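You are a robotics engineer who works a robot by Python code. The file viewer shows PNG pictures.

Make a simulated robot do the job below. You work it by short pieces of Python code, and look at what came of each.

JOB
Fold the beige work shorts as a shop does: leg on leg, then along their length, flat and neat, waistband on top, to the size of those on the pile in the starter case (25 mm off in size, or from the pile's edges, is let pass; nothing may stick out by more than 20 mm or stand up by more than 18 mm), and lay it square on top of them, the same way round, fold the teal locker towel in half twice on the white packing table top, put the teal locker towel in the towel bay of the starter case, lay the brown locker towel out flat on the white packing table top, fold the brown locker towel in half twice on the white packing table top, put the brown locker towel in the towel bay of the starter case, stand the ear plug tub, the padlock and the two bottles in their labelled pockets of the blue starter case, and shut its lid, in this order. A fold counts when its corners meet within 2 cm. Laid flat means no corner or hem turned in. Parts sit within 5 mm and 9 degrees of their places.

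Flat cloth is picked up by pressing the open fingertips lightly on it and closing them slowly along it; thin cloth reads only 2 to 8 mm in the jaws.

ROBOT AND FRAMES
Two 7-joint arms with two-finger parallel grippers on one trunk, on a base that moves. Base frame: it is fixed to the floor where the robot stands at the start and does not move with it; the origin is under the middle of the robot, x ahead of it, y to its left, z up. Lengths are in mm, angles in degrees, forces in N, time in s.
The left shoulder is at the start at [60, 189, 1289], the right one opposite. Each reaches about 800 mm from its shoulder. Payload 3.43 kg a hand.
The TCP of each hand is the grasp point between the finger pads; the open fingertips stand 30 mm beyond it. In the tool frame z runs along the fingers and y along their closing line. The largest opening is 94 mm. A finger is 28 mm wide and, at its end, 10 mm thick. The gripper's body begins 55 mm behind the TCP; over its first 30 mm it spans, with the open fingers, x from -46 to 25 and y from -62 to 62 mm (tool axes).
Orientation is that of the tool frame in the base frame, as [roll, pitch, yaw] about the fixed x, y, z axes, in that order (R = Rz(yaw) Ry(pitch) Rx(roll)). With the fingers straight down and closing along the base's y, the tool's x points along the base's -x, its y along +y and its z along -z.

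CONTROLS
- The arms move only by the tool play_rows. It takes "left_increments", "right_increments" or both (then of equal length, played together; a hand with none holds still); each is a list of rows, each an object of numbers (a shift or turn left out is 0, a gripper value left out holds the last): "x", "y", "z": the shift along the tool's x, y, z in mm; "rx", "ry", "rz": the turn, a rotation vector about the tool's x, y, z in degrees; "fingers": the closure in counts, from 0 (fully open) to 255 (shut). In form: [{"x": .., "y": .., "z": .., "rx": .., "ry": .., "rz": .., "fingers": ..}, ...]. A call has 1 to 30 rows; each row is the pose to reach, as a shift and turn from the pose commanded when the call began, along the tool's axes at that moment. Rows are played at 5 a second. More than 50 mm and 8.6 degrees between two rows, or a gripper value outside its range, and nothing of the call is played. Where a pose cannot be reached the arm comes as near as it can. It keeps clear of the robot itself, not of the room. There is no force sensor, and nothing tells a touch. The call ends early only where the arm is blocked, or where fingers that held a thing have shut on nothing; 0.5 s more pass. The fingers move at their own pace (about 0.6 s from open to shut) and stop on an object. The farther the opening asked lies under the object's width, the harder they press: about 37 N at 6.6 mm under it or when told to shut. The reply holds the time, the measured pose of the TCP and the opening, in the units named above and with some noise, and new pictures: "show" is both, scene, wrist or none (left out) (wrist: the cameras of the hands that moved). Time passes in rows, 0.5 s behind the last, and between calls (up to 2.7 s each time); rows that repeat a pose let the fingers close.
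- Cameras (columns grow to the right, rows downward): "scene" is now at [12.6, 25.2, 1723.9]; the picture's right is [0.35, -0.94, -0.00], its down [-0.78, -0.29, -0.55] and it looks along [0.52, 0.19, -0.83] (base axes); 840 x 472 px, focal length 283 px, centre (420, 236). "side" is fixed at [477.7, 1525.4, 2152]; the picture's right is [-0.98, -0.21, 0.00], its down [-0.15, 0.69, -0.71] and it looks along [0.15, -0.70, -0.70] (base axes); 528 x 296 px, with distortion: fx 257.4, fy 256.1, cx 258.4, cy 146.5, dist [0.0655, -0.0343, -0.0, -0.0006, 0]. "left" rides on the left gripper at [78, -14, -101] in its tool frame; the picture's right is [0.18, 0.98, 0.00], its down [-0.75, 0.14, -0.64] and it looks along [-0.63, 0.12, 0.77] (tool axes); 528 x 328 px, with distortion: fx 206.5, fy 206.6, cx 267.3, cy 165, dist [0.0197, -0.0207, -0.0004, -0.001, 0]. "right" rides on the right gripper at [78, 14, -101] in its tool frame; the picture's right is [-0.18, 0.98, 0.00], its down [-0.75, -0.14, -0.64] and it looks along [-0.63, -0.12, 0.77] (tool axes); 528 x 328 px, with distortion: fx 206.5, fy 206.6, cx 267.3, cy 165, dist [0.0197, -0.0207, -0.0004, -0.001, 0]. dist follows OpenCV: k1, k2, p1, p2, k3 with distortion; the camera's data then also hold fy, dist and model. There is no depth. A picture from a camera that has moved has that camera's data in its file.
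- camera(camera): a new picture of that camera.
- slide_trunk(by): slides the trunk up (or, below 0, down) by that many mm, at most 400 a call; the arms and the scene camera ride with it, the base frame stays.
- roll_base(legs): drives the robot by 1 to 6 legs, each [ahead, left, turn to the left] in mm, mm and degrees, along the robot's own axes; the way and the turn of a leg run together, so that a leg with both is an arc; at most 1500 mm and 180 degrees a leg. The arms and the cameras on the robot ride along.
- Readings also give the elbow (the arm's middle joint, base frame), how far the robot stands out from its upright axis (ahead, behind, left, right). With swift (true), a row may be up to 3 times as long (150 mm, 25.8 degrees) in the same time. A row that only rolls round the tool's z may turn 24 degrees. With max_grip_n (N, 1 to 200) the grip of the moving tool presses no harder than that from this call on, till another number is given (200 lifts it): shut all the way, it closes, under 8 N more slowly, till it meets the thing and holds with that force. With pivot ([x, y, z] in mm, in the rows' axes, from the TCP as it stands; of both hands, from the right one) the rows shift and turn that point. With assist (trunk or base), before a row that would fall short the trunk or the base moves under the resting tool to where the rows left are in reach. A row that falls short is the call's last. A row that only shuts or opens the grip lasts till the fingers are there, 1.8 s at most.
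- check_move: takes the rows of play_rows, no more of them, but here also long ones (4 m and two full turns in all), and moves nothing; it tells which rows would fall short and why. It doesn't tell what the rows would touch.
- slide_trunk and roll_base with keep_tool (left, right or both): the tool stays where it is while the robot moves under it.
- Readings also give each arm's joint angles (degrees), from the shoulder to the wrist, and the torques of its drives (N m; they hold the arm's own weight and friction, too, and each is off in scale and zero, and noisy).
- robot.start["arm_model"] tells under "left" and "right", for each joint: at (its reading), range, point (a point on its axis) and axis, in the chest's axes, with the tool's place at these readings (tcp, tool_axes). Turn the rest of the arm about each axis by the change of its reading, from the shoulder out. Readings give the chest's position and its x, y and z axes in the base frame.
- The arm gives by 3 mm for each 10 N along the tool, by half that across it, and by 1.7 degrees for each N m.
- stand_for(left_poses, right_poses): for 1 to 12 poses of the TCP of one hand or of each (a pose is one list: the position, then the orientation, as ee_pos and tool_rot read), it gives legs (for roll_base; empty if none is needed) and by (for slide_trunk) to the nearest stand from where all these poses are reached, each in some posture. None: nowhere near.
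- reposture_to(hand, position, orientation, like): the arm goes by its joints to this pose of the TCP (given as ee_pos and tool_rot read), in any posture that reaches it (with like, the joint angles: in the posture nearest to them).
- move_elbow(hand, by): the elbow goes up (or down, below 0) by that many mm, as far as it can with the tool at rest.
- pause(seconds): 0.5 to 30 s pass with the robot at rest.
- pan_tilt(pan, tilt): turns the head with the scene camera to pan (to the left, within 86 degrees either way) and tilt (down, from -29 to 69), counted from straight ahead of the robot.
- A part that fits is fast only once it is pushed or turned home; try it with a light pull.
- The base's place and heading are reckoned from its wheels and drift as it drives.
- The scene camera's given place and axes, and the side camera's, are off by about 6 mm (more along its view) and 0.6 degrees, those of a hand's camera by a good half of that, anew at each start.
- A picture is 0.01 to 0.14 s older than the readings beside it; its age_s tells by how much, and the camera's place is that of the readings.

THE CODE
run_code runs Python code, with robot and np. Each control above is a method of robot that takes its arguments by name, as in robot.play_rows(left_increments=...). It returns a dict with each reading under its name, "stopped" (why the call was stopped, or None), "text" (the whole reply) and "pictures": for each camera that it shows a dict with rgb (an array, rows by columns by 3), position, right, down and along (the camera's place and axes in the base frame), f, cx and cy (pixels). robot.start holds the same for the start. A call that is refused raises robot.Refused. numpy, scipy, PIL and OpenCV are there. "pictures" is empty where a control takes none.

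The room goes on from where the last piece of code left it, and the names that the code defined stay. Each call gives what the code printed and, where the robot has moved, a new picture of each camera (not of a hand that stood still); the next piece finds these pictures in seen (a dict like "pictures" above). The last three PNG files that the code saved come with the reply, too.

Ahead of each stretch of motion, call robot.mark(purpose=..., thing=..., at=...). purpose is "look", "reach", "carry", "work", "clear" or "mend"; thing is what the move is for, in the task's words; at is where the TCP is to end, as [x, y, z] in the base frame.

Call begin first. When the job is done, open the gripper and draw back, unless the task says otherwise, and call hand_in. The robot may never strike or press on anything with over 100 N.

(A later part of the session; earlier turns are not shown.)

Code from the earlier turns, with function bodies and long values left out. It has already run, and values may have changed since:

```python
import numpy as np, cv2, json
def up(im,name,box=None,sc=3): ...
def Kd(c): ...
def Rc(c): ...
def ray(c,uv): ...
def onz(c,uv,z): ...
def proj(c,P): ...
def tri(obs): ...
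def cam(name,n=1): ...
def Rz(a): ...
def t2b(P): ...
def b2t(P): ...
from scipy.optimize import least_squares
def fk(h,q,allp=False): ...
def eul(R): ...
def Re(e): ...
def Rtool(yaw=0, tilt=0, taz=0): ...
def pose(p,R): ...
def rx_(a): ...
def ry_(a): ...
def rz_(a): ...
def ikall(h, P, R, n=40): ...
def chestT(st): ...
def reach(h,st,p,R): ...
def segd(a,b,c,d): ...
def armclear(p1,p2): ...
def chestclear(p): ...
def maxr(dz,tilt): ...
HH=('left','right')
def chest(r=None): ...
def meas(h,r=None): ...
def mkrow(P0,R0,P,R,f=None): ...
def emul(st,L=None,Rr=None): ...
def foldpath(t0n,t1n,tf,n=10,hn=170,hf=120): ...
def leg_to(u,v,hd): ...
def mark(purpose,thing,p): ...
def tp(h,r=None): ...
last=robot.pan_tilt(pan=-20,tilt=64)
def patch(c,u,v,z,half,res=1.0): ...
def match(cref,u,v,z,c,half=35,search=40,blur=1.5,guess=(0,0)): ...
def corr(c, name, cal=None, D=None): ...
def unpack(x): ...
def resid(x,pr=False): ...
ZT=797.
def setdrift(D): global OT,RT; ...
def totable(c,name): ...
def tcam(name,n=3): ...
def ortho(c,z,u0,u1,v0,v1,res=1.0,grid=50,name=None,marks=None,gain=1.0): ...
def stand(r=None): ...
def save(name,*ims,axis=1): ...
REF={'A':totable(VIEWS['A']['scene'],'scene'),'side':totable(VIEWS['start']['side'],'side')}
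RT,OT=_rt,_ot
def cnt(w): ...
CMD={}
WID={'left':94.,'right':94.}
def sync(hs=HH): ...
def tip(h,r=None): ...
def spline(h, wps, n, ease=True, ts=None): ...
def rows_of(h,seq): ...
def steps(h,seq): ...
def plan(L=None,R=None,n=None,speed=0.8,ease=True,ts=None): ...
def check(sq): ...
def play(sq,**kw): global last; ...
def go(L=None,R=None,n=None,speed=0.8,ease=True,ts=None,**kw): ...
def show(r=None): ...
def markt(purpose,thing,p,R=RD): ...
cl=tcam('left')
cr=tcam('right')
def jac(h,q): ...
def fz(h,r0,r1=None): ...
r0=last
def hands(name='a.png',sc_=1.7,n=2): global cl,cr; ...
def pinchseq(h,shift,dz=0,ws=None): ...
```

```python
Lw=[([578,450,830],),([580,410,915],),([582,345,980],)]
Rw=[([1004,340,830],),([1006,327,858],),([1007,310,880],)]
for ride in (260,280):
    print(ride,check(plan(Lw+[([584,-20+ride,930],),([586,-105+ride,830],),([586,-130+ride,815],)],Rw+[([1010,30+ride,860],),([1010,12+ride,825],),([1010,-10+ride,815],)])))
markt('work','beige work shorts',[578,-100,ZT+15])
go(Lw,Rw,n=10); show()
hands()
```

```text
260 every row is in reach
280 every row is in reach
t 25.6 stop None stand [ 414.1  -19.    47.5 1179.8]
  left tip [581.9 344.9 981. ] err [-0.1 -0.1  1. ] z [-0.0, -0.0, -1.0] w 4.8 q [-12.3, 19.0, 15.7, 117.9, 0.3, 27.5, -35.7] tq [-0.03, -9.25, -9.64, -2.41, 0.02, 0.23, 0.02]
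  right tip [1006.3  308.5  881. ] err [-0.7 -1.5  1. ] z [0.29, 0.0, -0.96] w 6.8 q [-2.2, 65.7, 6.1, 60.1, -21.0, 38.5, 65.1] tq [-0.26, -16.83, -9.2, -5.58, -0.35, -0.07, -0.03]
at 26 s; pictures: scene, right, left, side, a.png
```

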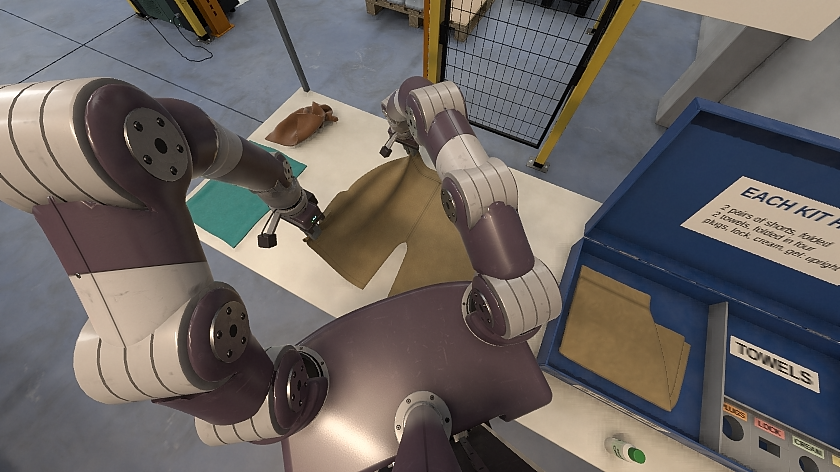

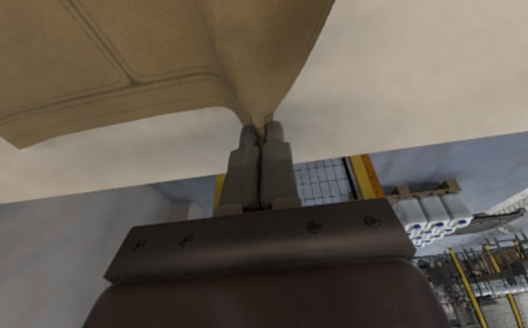

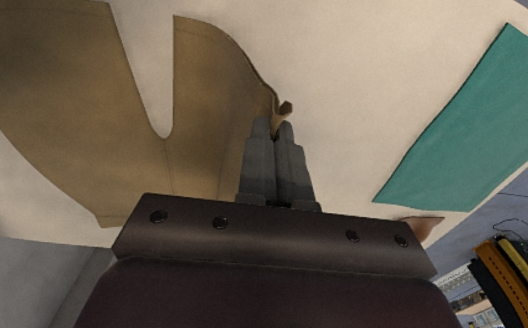

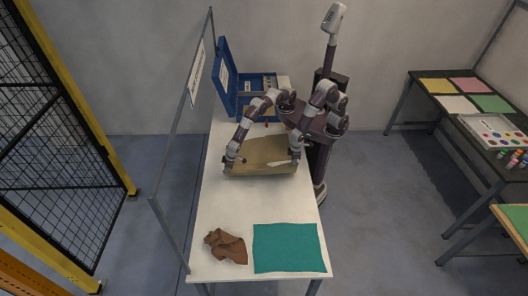

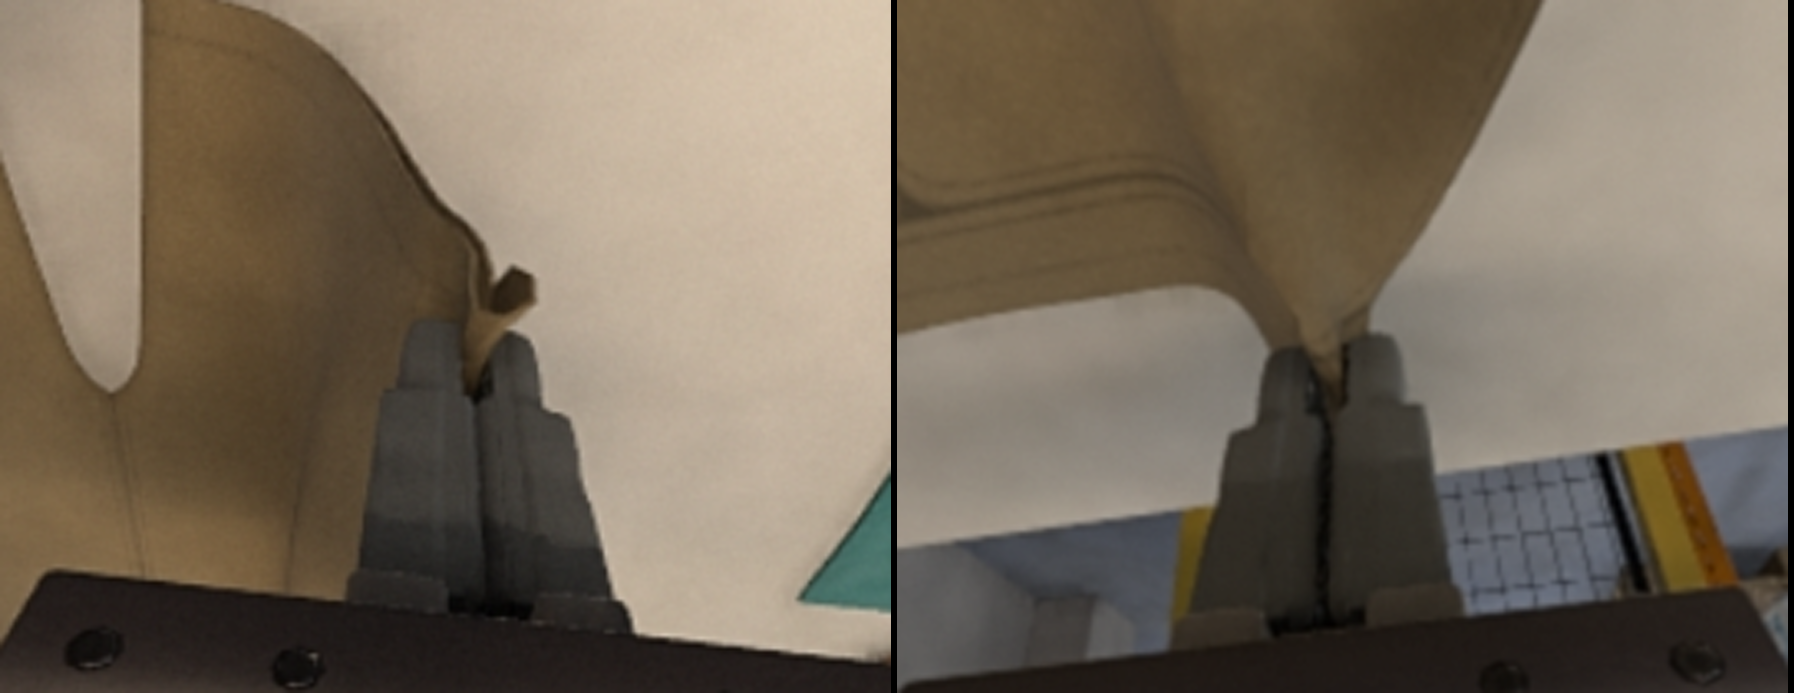

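```python
def roll(u,v,hd=None,**kw):
    global last
    st=stand(); lg=leg_to(u,v,st[2] if hd is None else hd)
    last=robot.roll_base(legs=[lg],**kw); sync()
    if last['stopped']: print('STOPPED',last['stopped'])
st=stand(); roll(st[0]-7,st[1]-255); show()
cs=tcam('scene',3); cd=tcam('side',4)
save('b.png',ortho(cs,ZT+2,420,1200,-700,650,1.4,100),ortho(cd,ZT+2,420,1200,-400,650,1.4,100))
hands()
```

```text
t 28.6 stop None stand [ 409.4 -272.9   47.8 1179.9]
  left tip [574.6  89.7 981.2] err [0. 0. 0.] z [-0.0, -0.0, -1.0] w 4.8 q [-12.4, 18.9, 15.7, 117.9, 0.3, 27.5, -35.7] tq [-0.25, -9.33, -9.78, -2.09, 0.04, 0.28, -0.06]
  right tip [999.   53.2 880.6] err [0. 0. 0.] z [0.29, 0.0, -0.96] w 6.8 q [-2.2, 65.8, 6.1, 60.0, -21.0, 38.6, 65.1] tq [0.05, -17.38, -8.38, -5.52, -0.42, -0.17, 0.07]
at 29 s; pictures: scene, right, left, side, b.png, a.png
```

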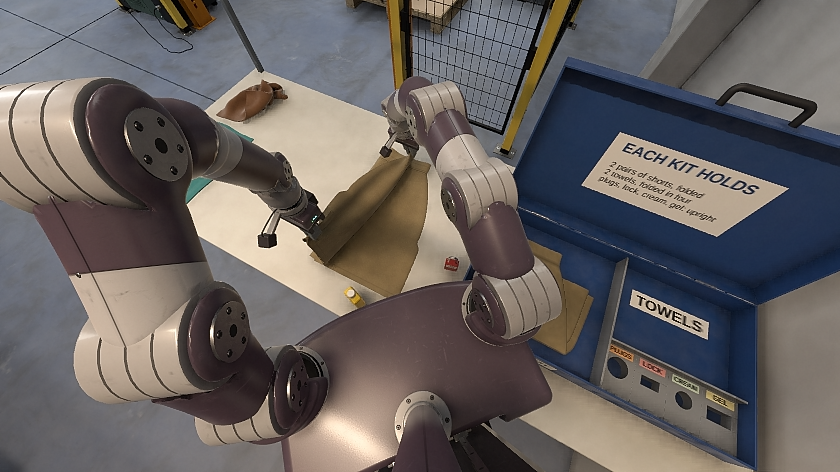

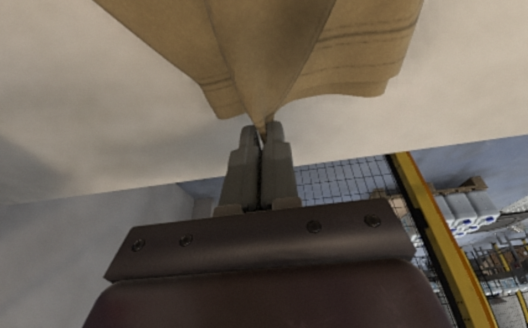

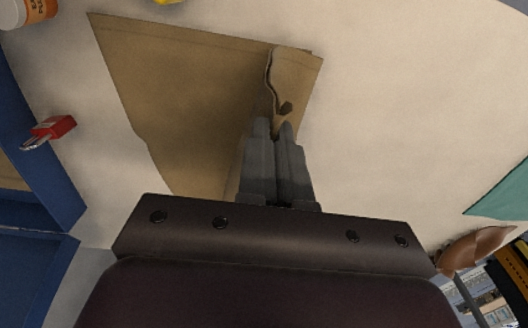

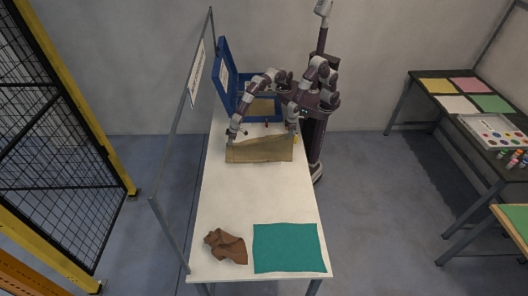

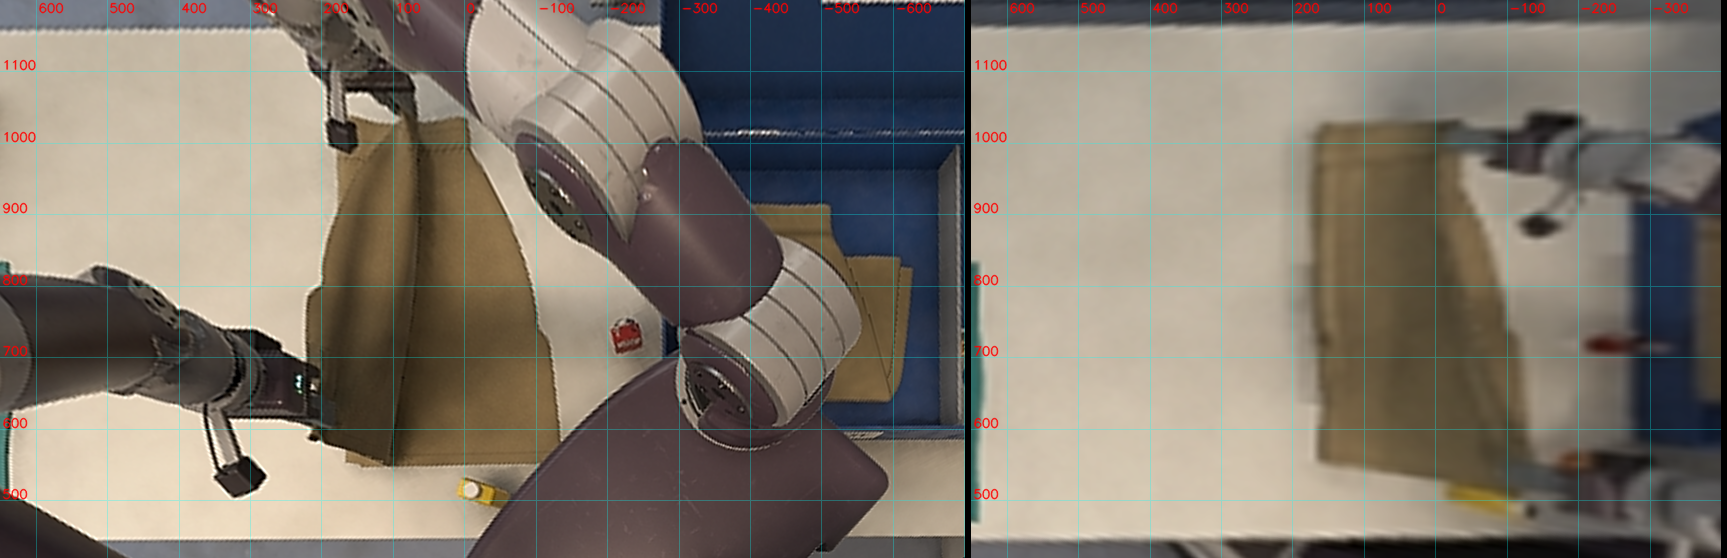

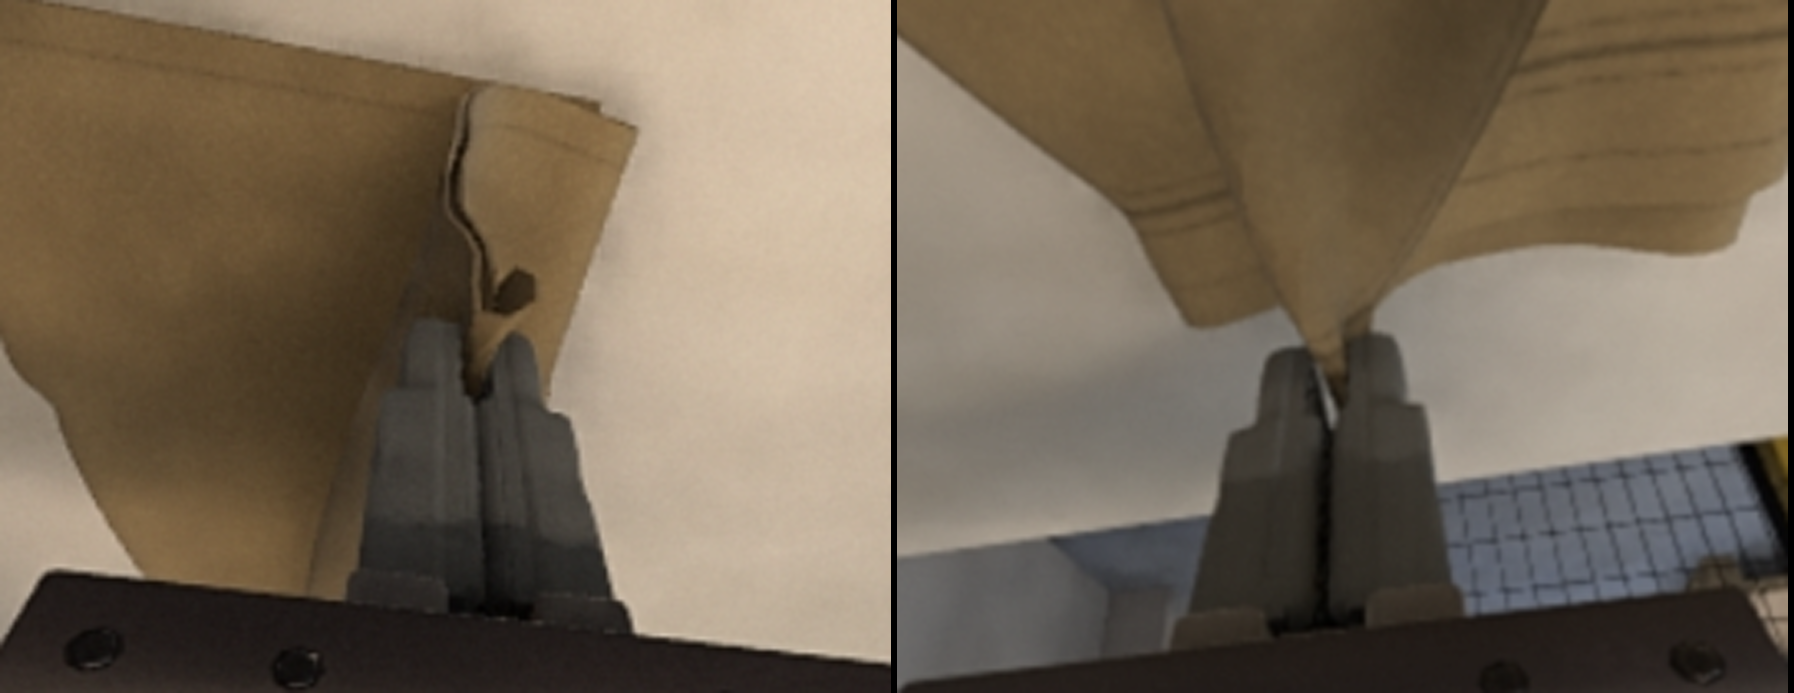

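```python
def match(cref,u,v,z,c,half=30,search=30,blur=1.5):
    a=ortho(cref,z,u-half,u+half,v-half,v+half,1.0,0).astype(np.float32); H=half+search
    b=ortho(c,z,u-H,u+H,v-H,v+H,1.0,0).astype(np.float32)
    a=cv2.GaussianBlur(a,(0,0),blur); b=cv2.GaussianBlur(b,(0,0),blur)
    m=cv2.matchTemplate(b,a,cv2.TM_CCOEFF_NORMED); _,mx,_,(x,y)=cv2.minMaxLoc(m)
    if not(0<x<m.shape[1]-1 and 0<y<m.shape[0]-1): return None,0
    dx=(m[y,x-1]-m[y,x+1])/(2*(m[y,x-1]-2*m[y,x]+m[y,x+1])); dy=(m[y-1,x]-m[y+1,x])/(2*(m[y-1,x]-2*m[y,x]+m[y+1,x]))
    return np.array([u-(y+dy-search),v-(x+dx-search),z]),mx
LM={'towL':('A',875,-716,804),'towR':('A',875,-916,804),'tabBL':('A',1160,925,797),'tabFL':('start',442,925,797),'caseFL':('start',585,-275,797),'tabFR':('start',442,-1030,797),
    'tealFR':('A',831,640,799),'tealFL':('A',830,904,799),'tealNR':('A',473,640,799),'pileFR':('A',907,-507,812),'pileNR':('A',637,-588,814),'pileNL':('A',640,-320,813),'pileFL':('A',907,-313,812)}
def applyfix(th,t):
    # true = Rz(th) seen + t
    global RT,OT
    Rf=Rz(th); t=np.r_[t,0]; RTn=RT@Rf.T; OT=OT-RTn@t; RT=RTn
    for h in CMD: CMD[h]=(Rf@CMD[h][0]+t,Rf@CMD[h][1])
def localize(c,apply=True,thr=0.85,skip=(),search=30):
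    A=[];B=[];N=[]
    for n,(rv,u,v,z) in LM.items():
        if n in skip: continue
        uv=proj(c,[u,v,z]); H,W=c['rgb'].shape[:2]
        if not(10<uv[0]<W-10 and 10<uv[1]<H-10): continue
        p,mx=match(REF[rv],u,v,z,c,search=search)
        if p is not None and mx>thr: A.append(p[:2]);B.append([u,v]);N.append(n+' %.2f'%mx)
    A=np.array(A);B=np.array(B,float)
    if len(A)<2: print('too few landmarks',N,A,B); return c
    c0=stand()[:2]
    f=lambda x:((A-c0)@Rz(x[0])[:2,:2].T+c0+x[1:]-B).ravel()
    so=least_squares(lambda x:np.r_[f(x),x[0]/0.7],np.zeros(3),loss='soft_l1',f_scale=1.5); x=so.x
    print('fix deg %.2f'%x[0],x[1:],[(n,np.round(e,1).tolist()) for n,e in zip(N,f(x).reshape(-1,2))])
    if apply:
        applyfix(x[0],c0+x[1:]-Rz(x[0])[:2,:2]@c0); raw=c['raw']; c=totable(raw,'scene'); c['raw']=raw
    return c
cs=localize(cs); REF['B']=cs; show()
cl=totable(cl['raw'],'left'); cr=totable(cr['raw'],'right')
save('a.png',ortho(cs,ZT+2,480,1080,-300,250,0.7,50),ortho(cl,ZT+2,480,1080,-300,250,0.7,50))
ortho(cr,ZT+8,900,1100,-100,250,0.4,20,'b.png')
up(cs,'c.png',(590,270,770,450),6)
```

```text
fix deg -0.11 [1.7 2.6] [('towL 0.90', [-0.1, 0.8]), ('towR 1.00', [-0.5, 0.4]), ('tabBL 0.95', [-0.3, -1.5]), ('pileFR 0.99', [0.4, 0.3]), ('pileNR 0.98', [0.4, -0.4])]
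t 28.6 stop None stand [ 411.1 -270.4   47.7 1179.9]
  left tip [576.9  91.9 981.2] err [ 0. -0.  0.] z [-0.0, -0.0, -1.0] w 4.8 q [-12.4, 18.9, 15.7, 117.9, 0.3, 27.5, -35.7] tq [-0.25, -9.33, -9.78, -2.09, 0.04, 0.28, -0.06]
  right tip [1001.3   54.6  880.6] err [-0.  0.  0.] z [0.29, 0.0, -0.96] w 6.8 q [-2.2, 65.8, 6.1, 60.0, -21.0, 38.6, 65.1] tq [0.05, -17.38, -8.38, -5.52, -0.42, -0.17, 0.07]
at 29 s; pictures: a.png, b.png, c.png
```

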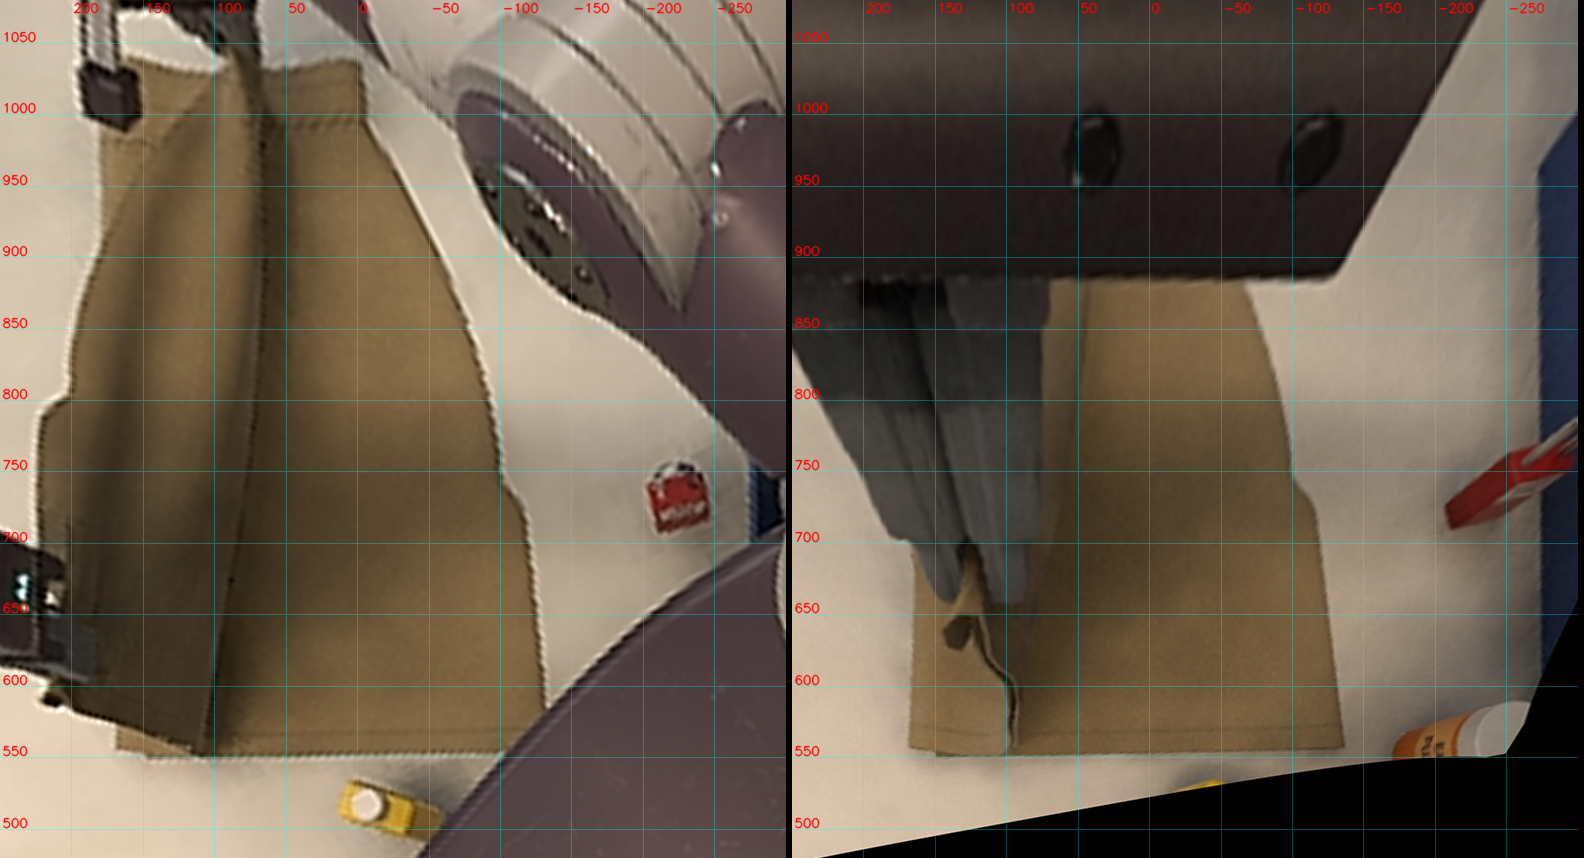

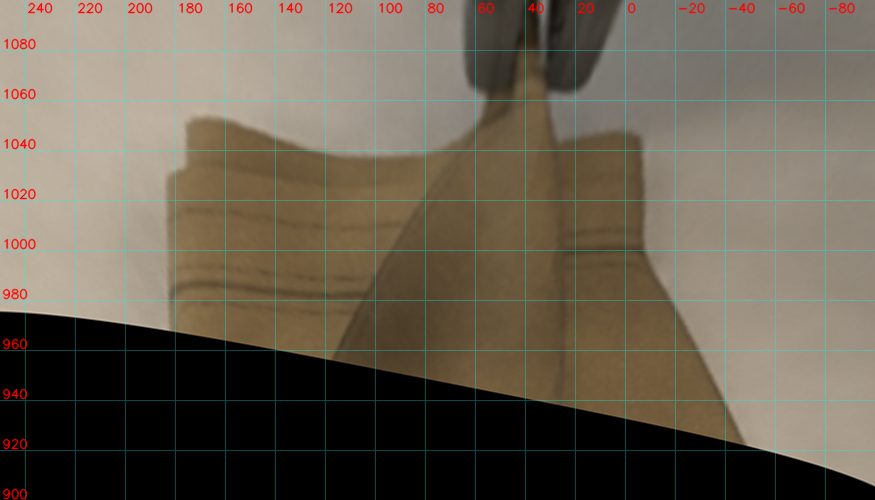

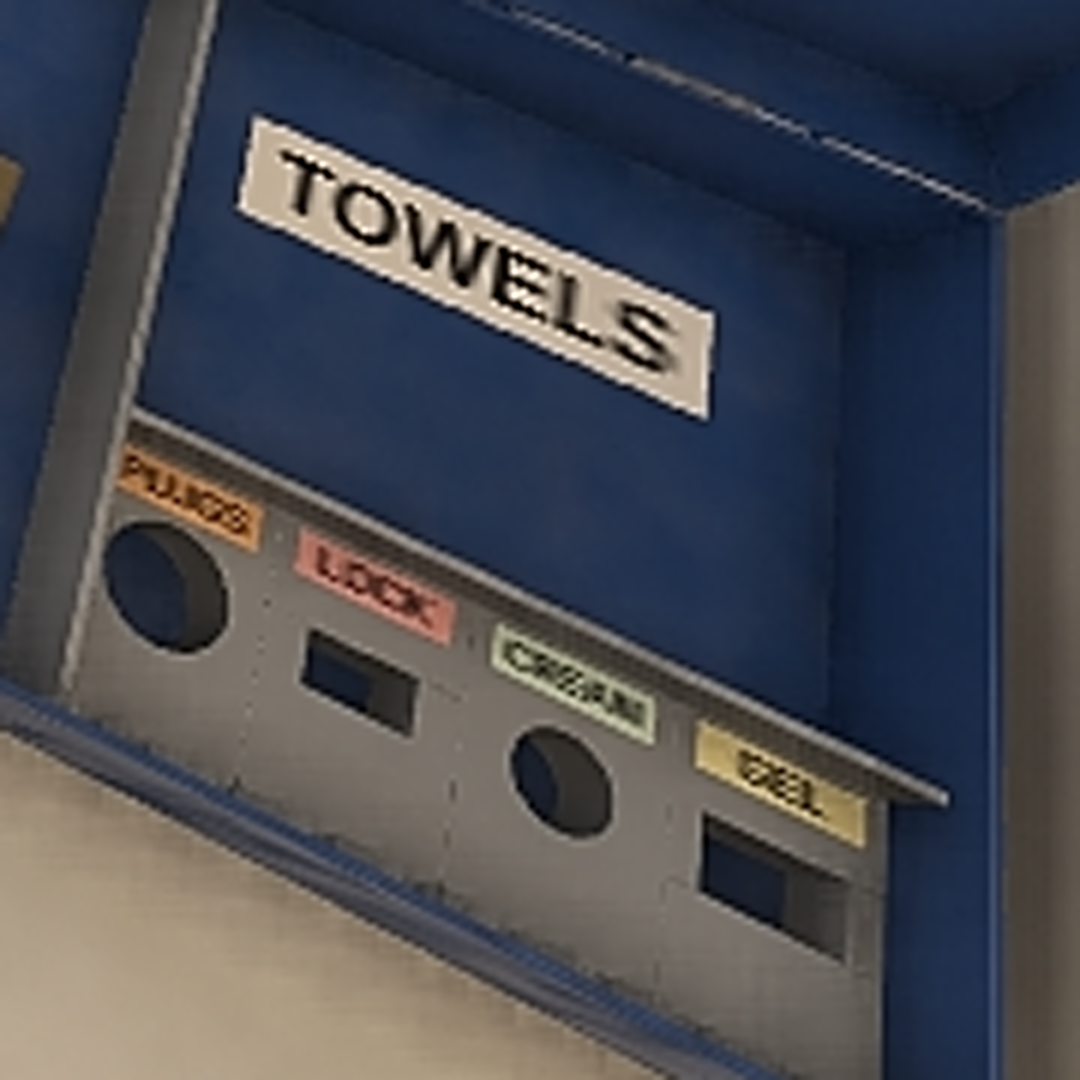

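```python
markt('work','beige work shorts',[586,-92,815])
go([([583,-15,922],),([586,-72,850],),([586,-92,815],)],[([1005,47,862],),([1008,39,838],),([1009,35,825],)],n=11); show()
def look(box,res=0.8,z=ZT+4,name='b.png',side=True,n=3):
    global cs,cd
    cs=tcam('scene',n); ims=[ortho(cs,z,*box,res,50)]
    if side: cd=tcam('side',n+1); ims.append(ortho(cd,z,*box,res,50))
    save(name,*ims)
look((480,1080,-300,250),0.7)
hands()
```

```text
t 31.9 stop None stand [ 411.1 -270.3   47.7 1179.9]
  left tip [585.7 -92.3 814.7] err [-0.3 -0.3 -0.3] z [-0.0, 0.0, -1.0] w 4.8 q [-46.8, 38.2, 33.1, 112.6, 0.7, -4.0, -1.7] tq [0.19, -9.52, -7.11, 0.62, -0.03, 0.18, -0.01]
  right tip [1008.9   34.8  824.7] err [-0.1 -0.2 -0.3] z [0.29, 0.0, -0.96] w 6.8 q [-0.2, 71.1, 8.4, 57.8, -23.5, 33.1, 66.4] tq [-0.5, -17.67, -8.95, -4.75, -0.35, -0.34, 0.03]
at 32 s; pictures: scene, right, left, side, b.png, a.png
```

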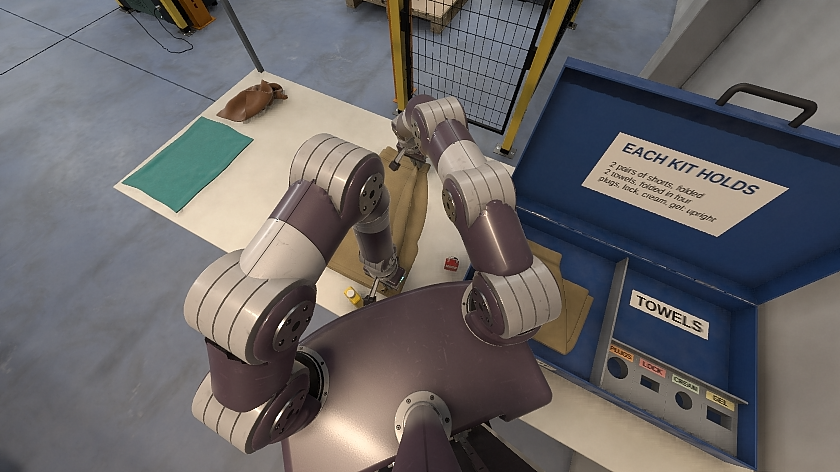

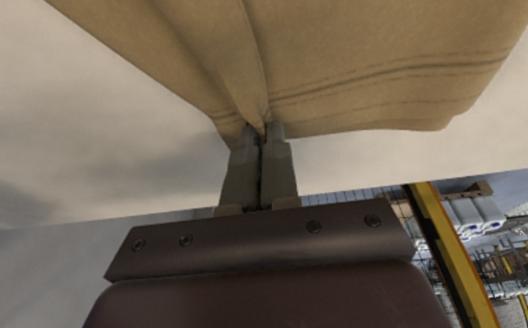

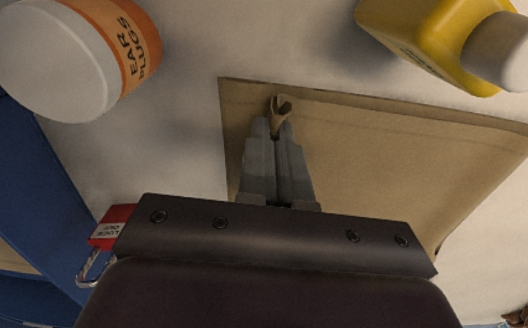

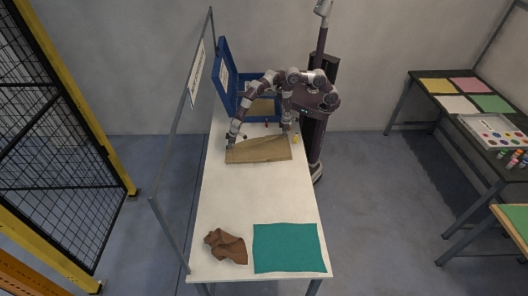

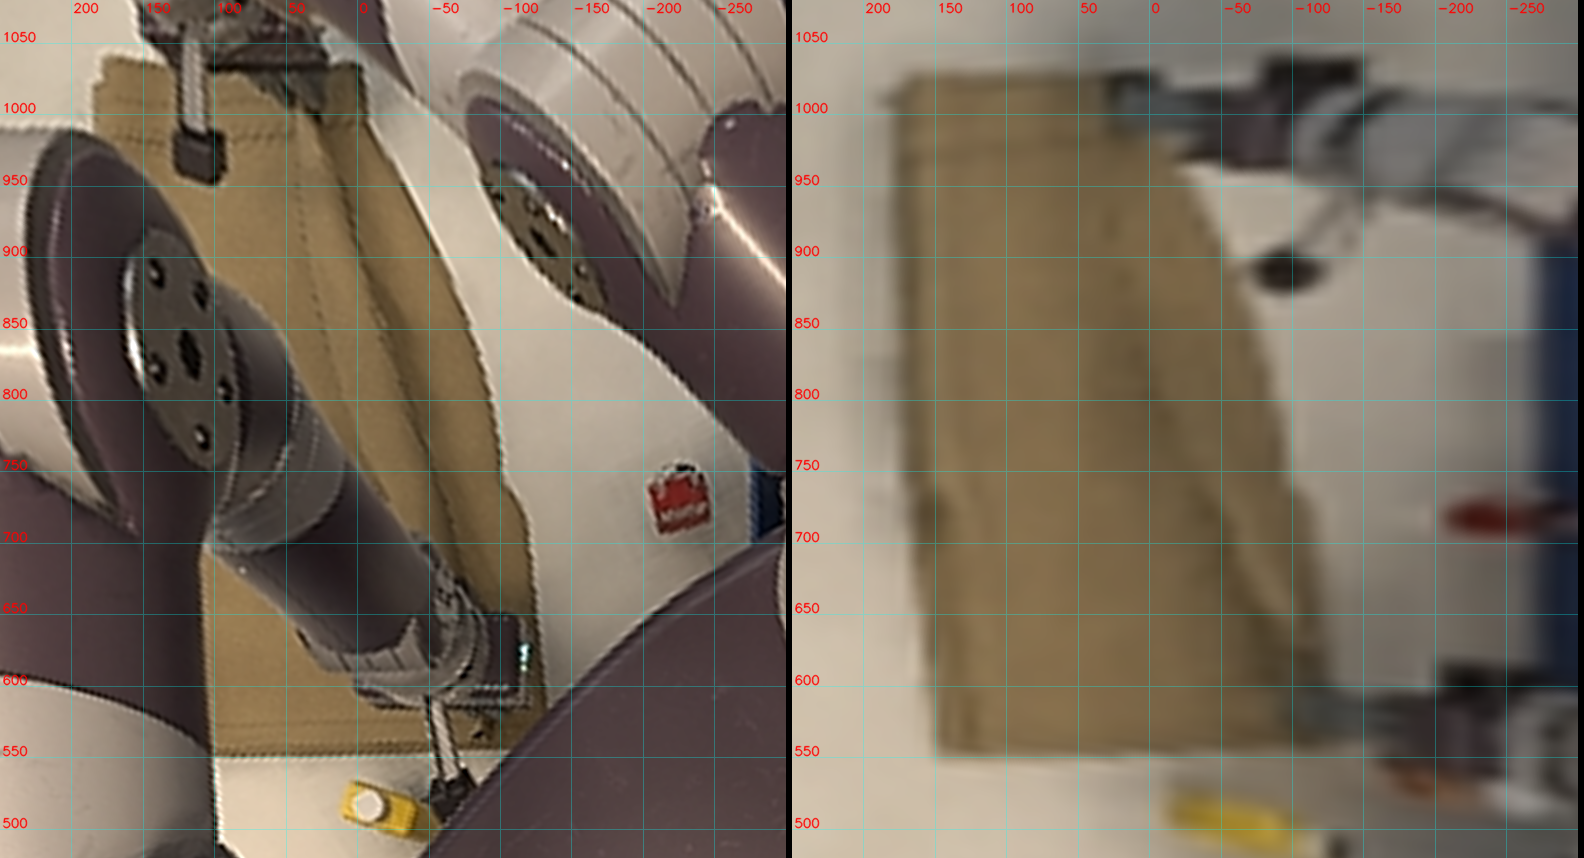

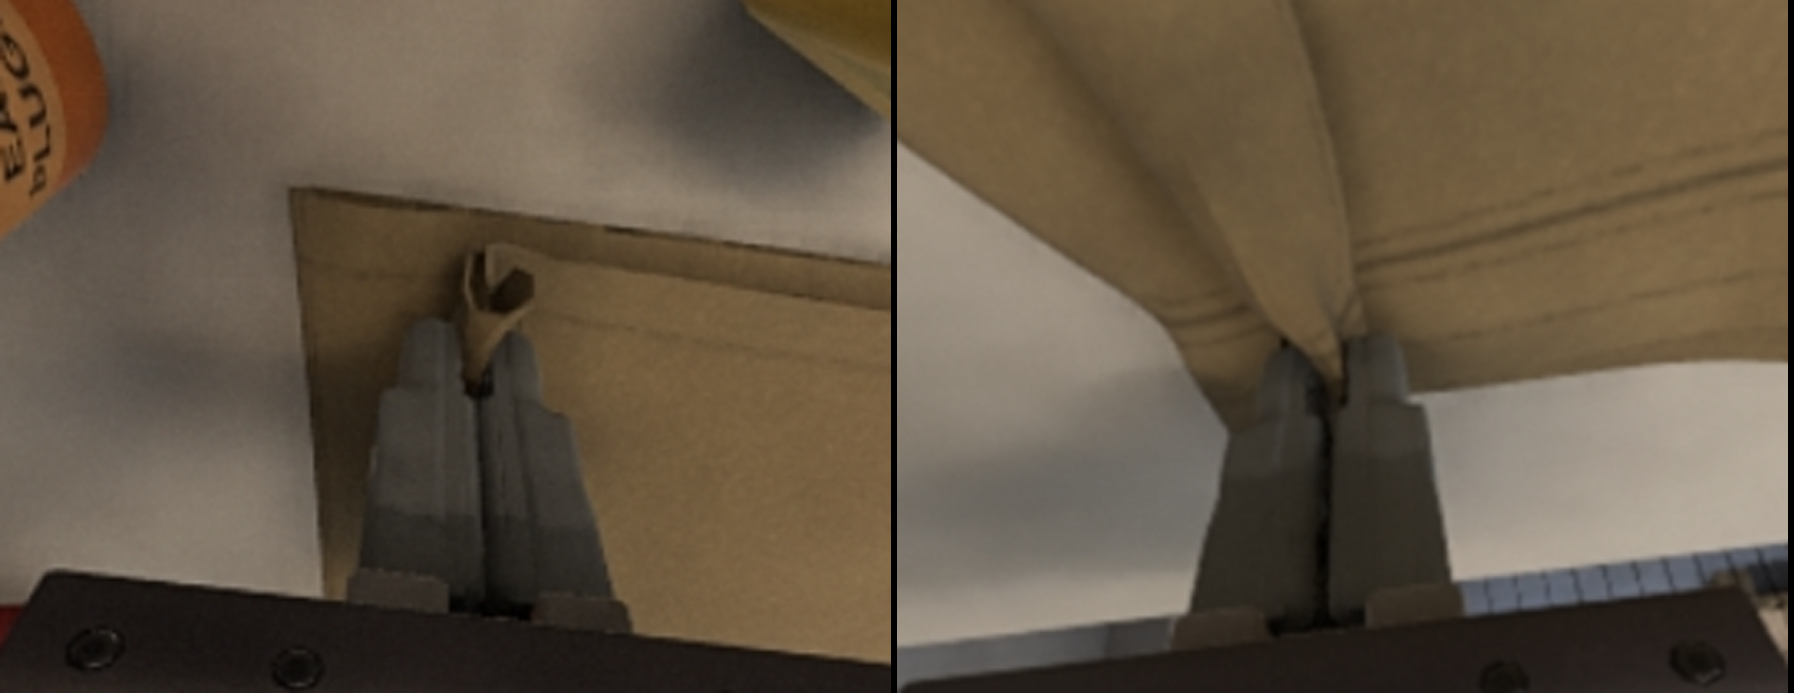

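```python
markt('clear','beige work shorts',[582,-116,815])
go([([583,-96,813],None,12),([582,-116,815],None,38)],[([1012,32,823],None,14),([1012,12,825],None,40)],n=5,ease=False,ts=[0.4,1]); show()
look((480,1080,-300,250),0.7)
hands()
```

```text
t 33.9 stop None stand [ 411.1 -270.3   47.7 1179.9]
  left tip [ 581.3 -116.6  814.5] err [-0.7 -0.6 -0.5] z [-0.0, -0.01, -1.0] w 37.7 q [-51.4, 38.5, 32.8, 113.5, -4.7, -4.8, 8.3] tq [-0.34, -9.85, -8.11, 0.45, -0.04, 0.01, 0.05]
  right tip [1011.9   12.6  825.7] err [-0.1  0.6  0.7] z [0.29, 0.0, -0.96] w 40.1 q [1.8, 67.4, 11.0, 62.4, -25.2, 29.3, 66.8] tq [-0.35, -16.37, -8.41, -5.01, -0.21, -0.01, 0.04]
at 34 s; pictures: scene, right, left, side, b.png, a.png
```

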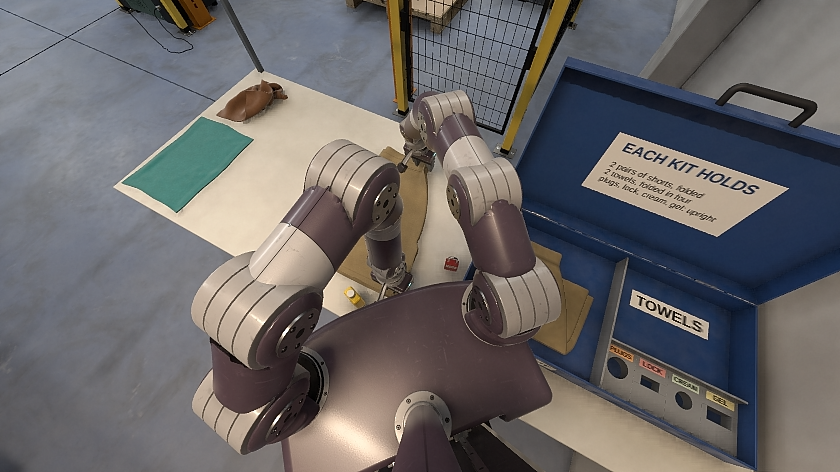

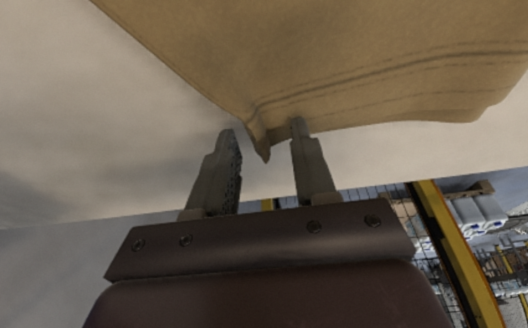

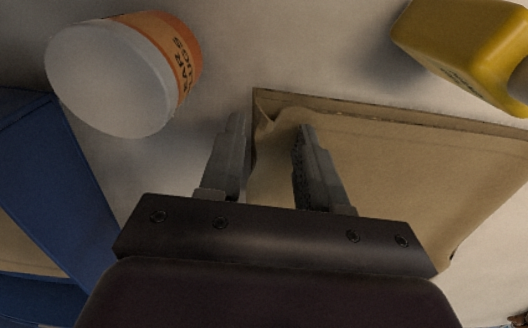

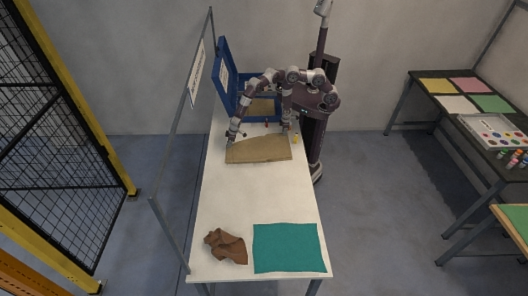

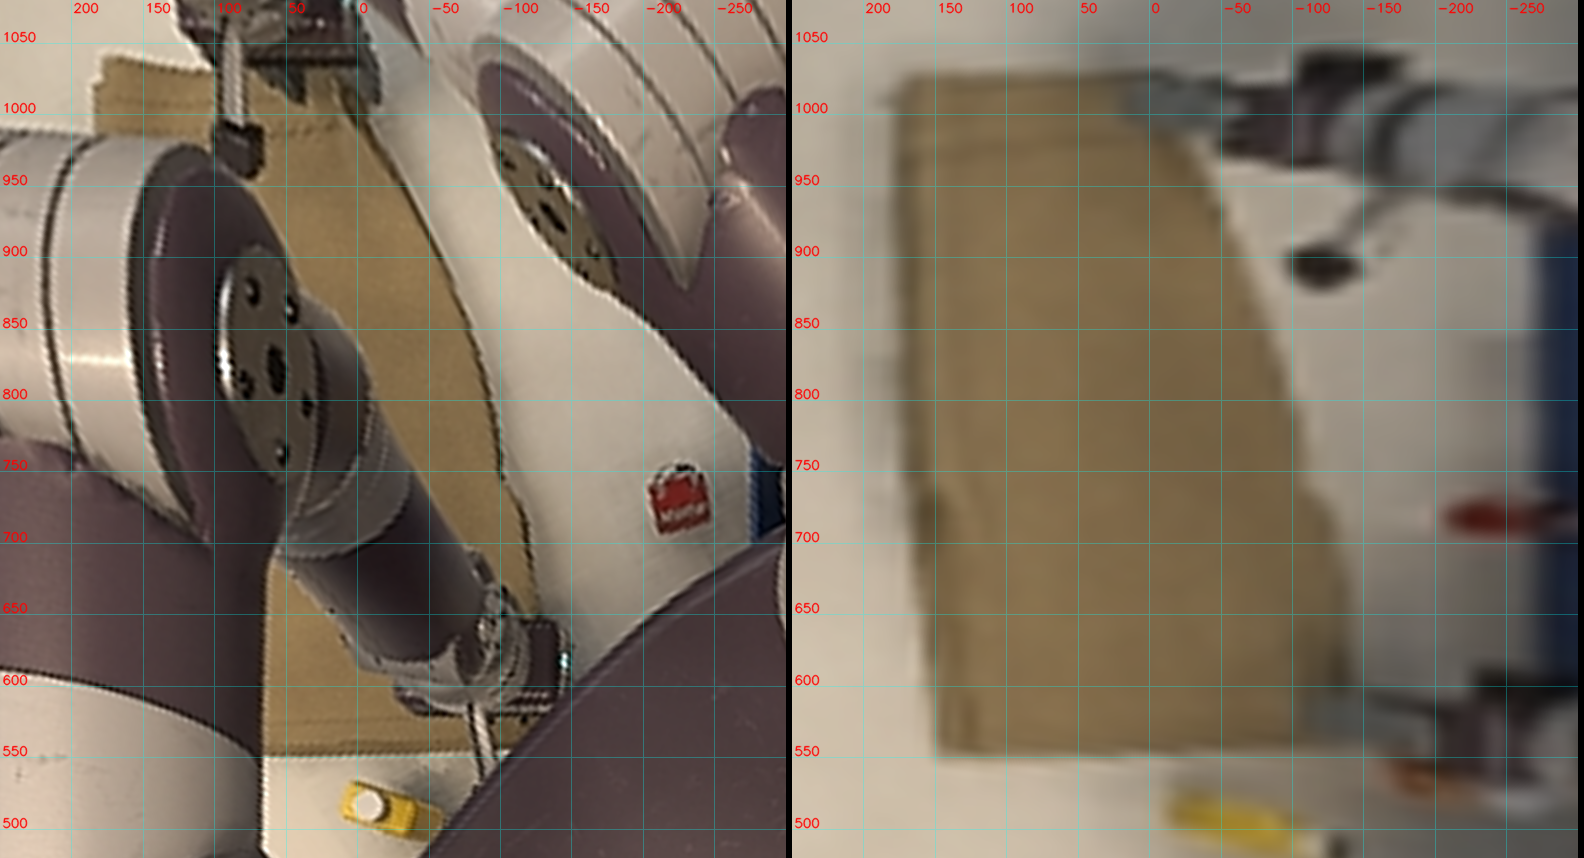

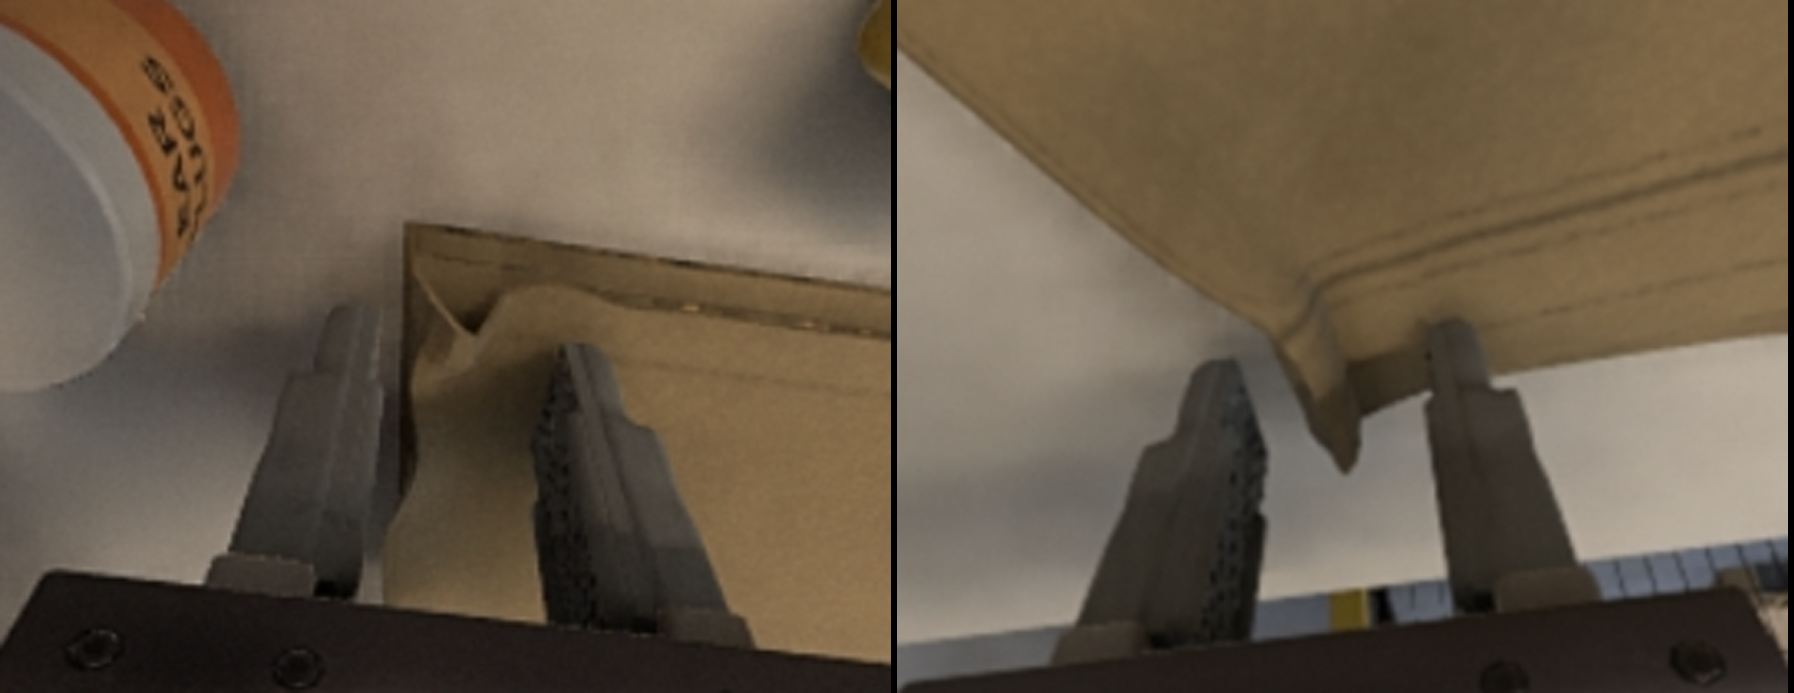

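```python
print(tri([(cl,(103,78)),(REF['start'],(500.3,252)),(REF['side'],(288.7,123.7))]))
print(tri([(cl,(103,78)),(REF['start'],(500.3,252))]))
save('a.png',ortho(cl,857,470,620,-270,-120,0.25,10),ortho(cl,ZT,470,620,-270,-80,0.25,10))
up(cs,'b.png',(370,130,450,200),12)
```

```text
(array([ 545.2, -193.8,  851.8]), [array([ 7. , -0.9]), array([-0.6,  1. ]), array([-0.4, -0.7])])
(array([ 545. , -194.2,  857.1]), [array([-1.1,  2.5]), array([-0.2,  0.3])])
at 34 s; pictures: a.png, b.png
```

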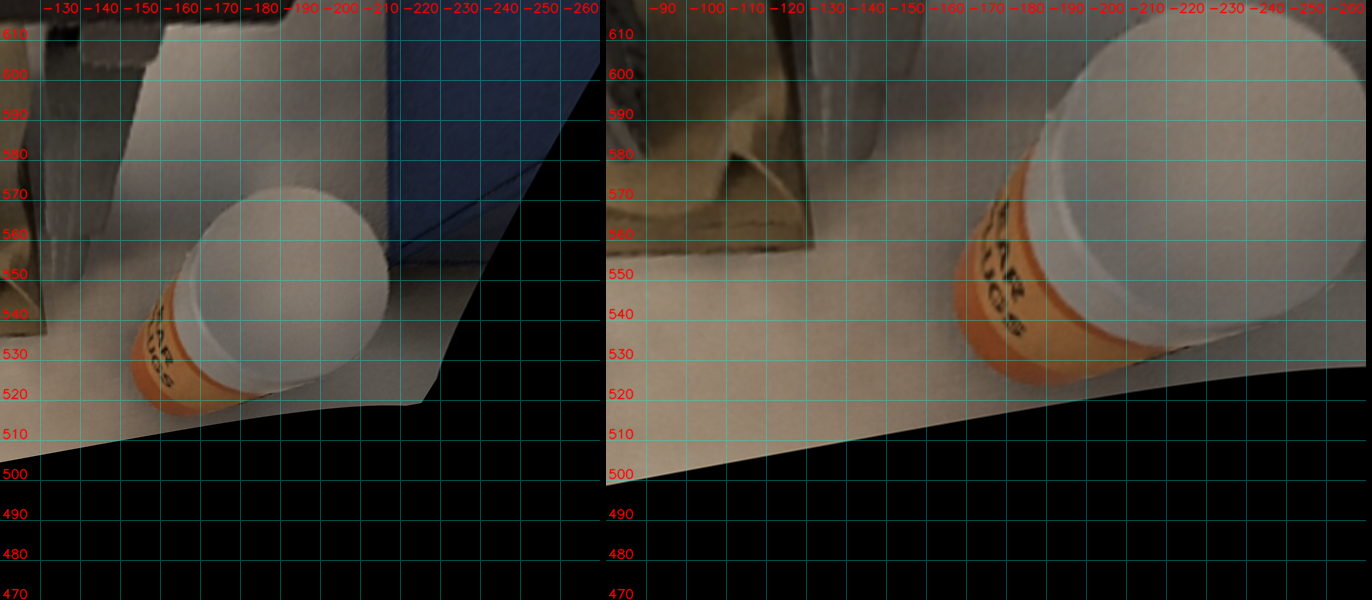

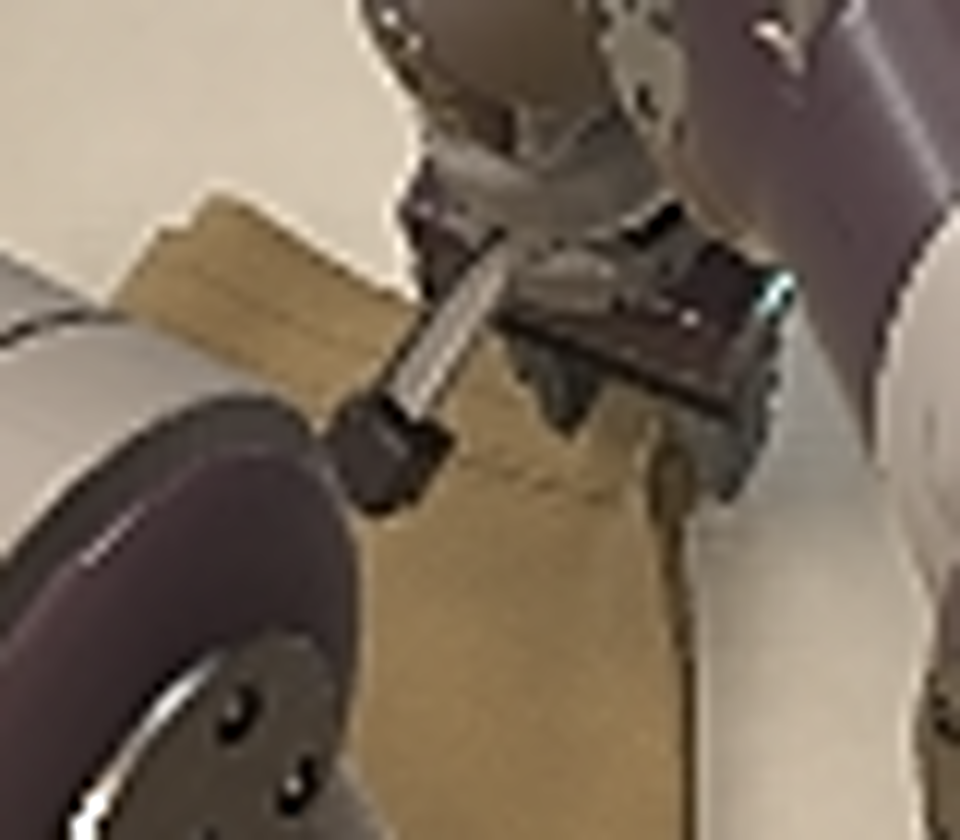

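```python
save('a.png',ortho(REF['A'],811,570,980,-700,-260,0.5,20),ortho(REF['start'],811,570,980,-700,-260,0.5,20))
up(REF['A'],'b.png',(545,250,705,425),8)
```

```text
at 34 s; pictures: a.png, b.png
```

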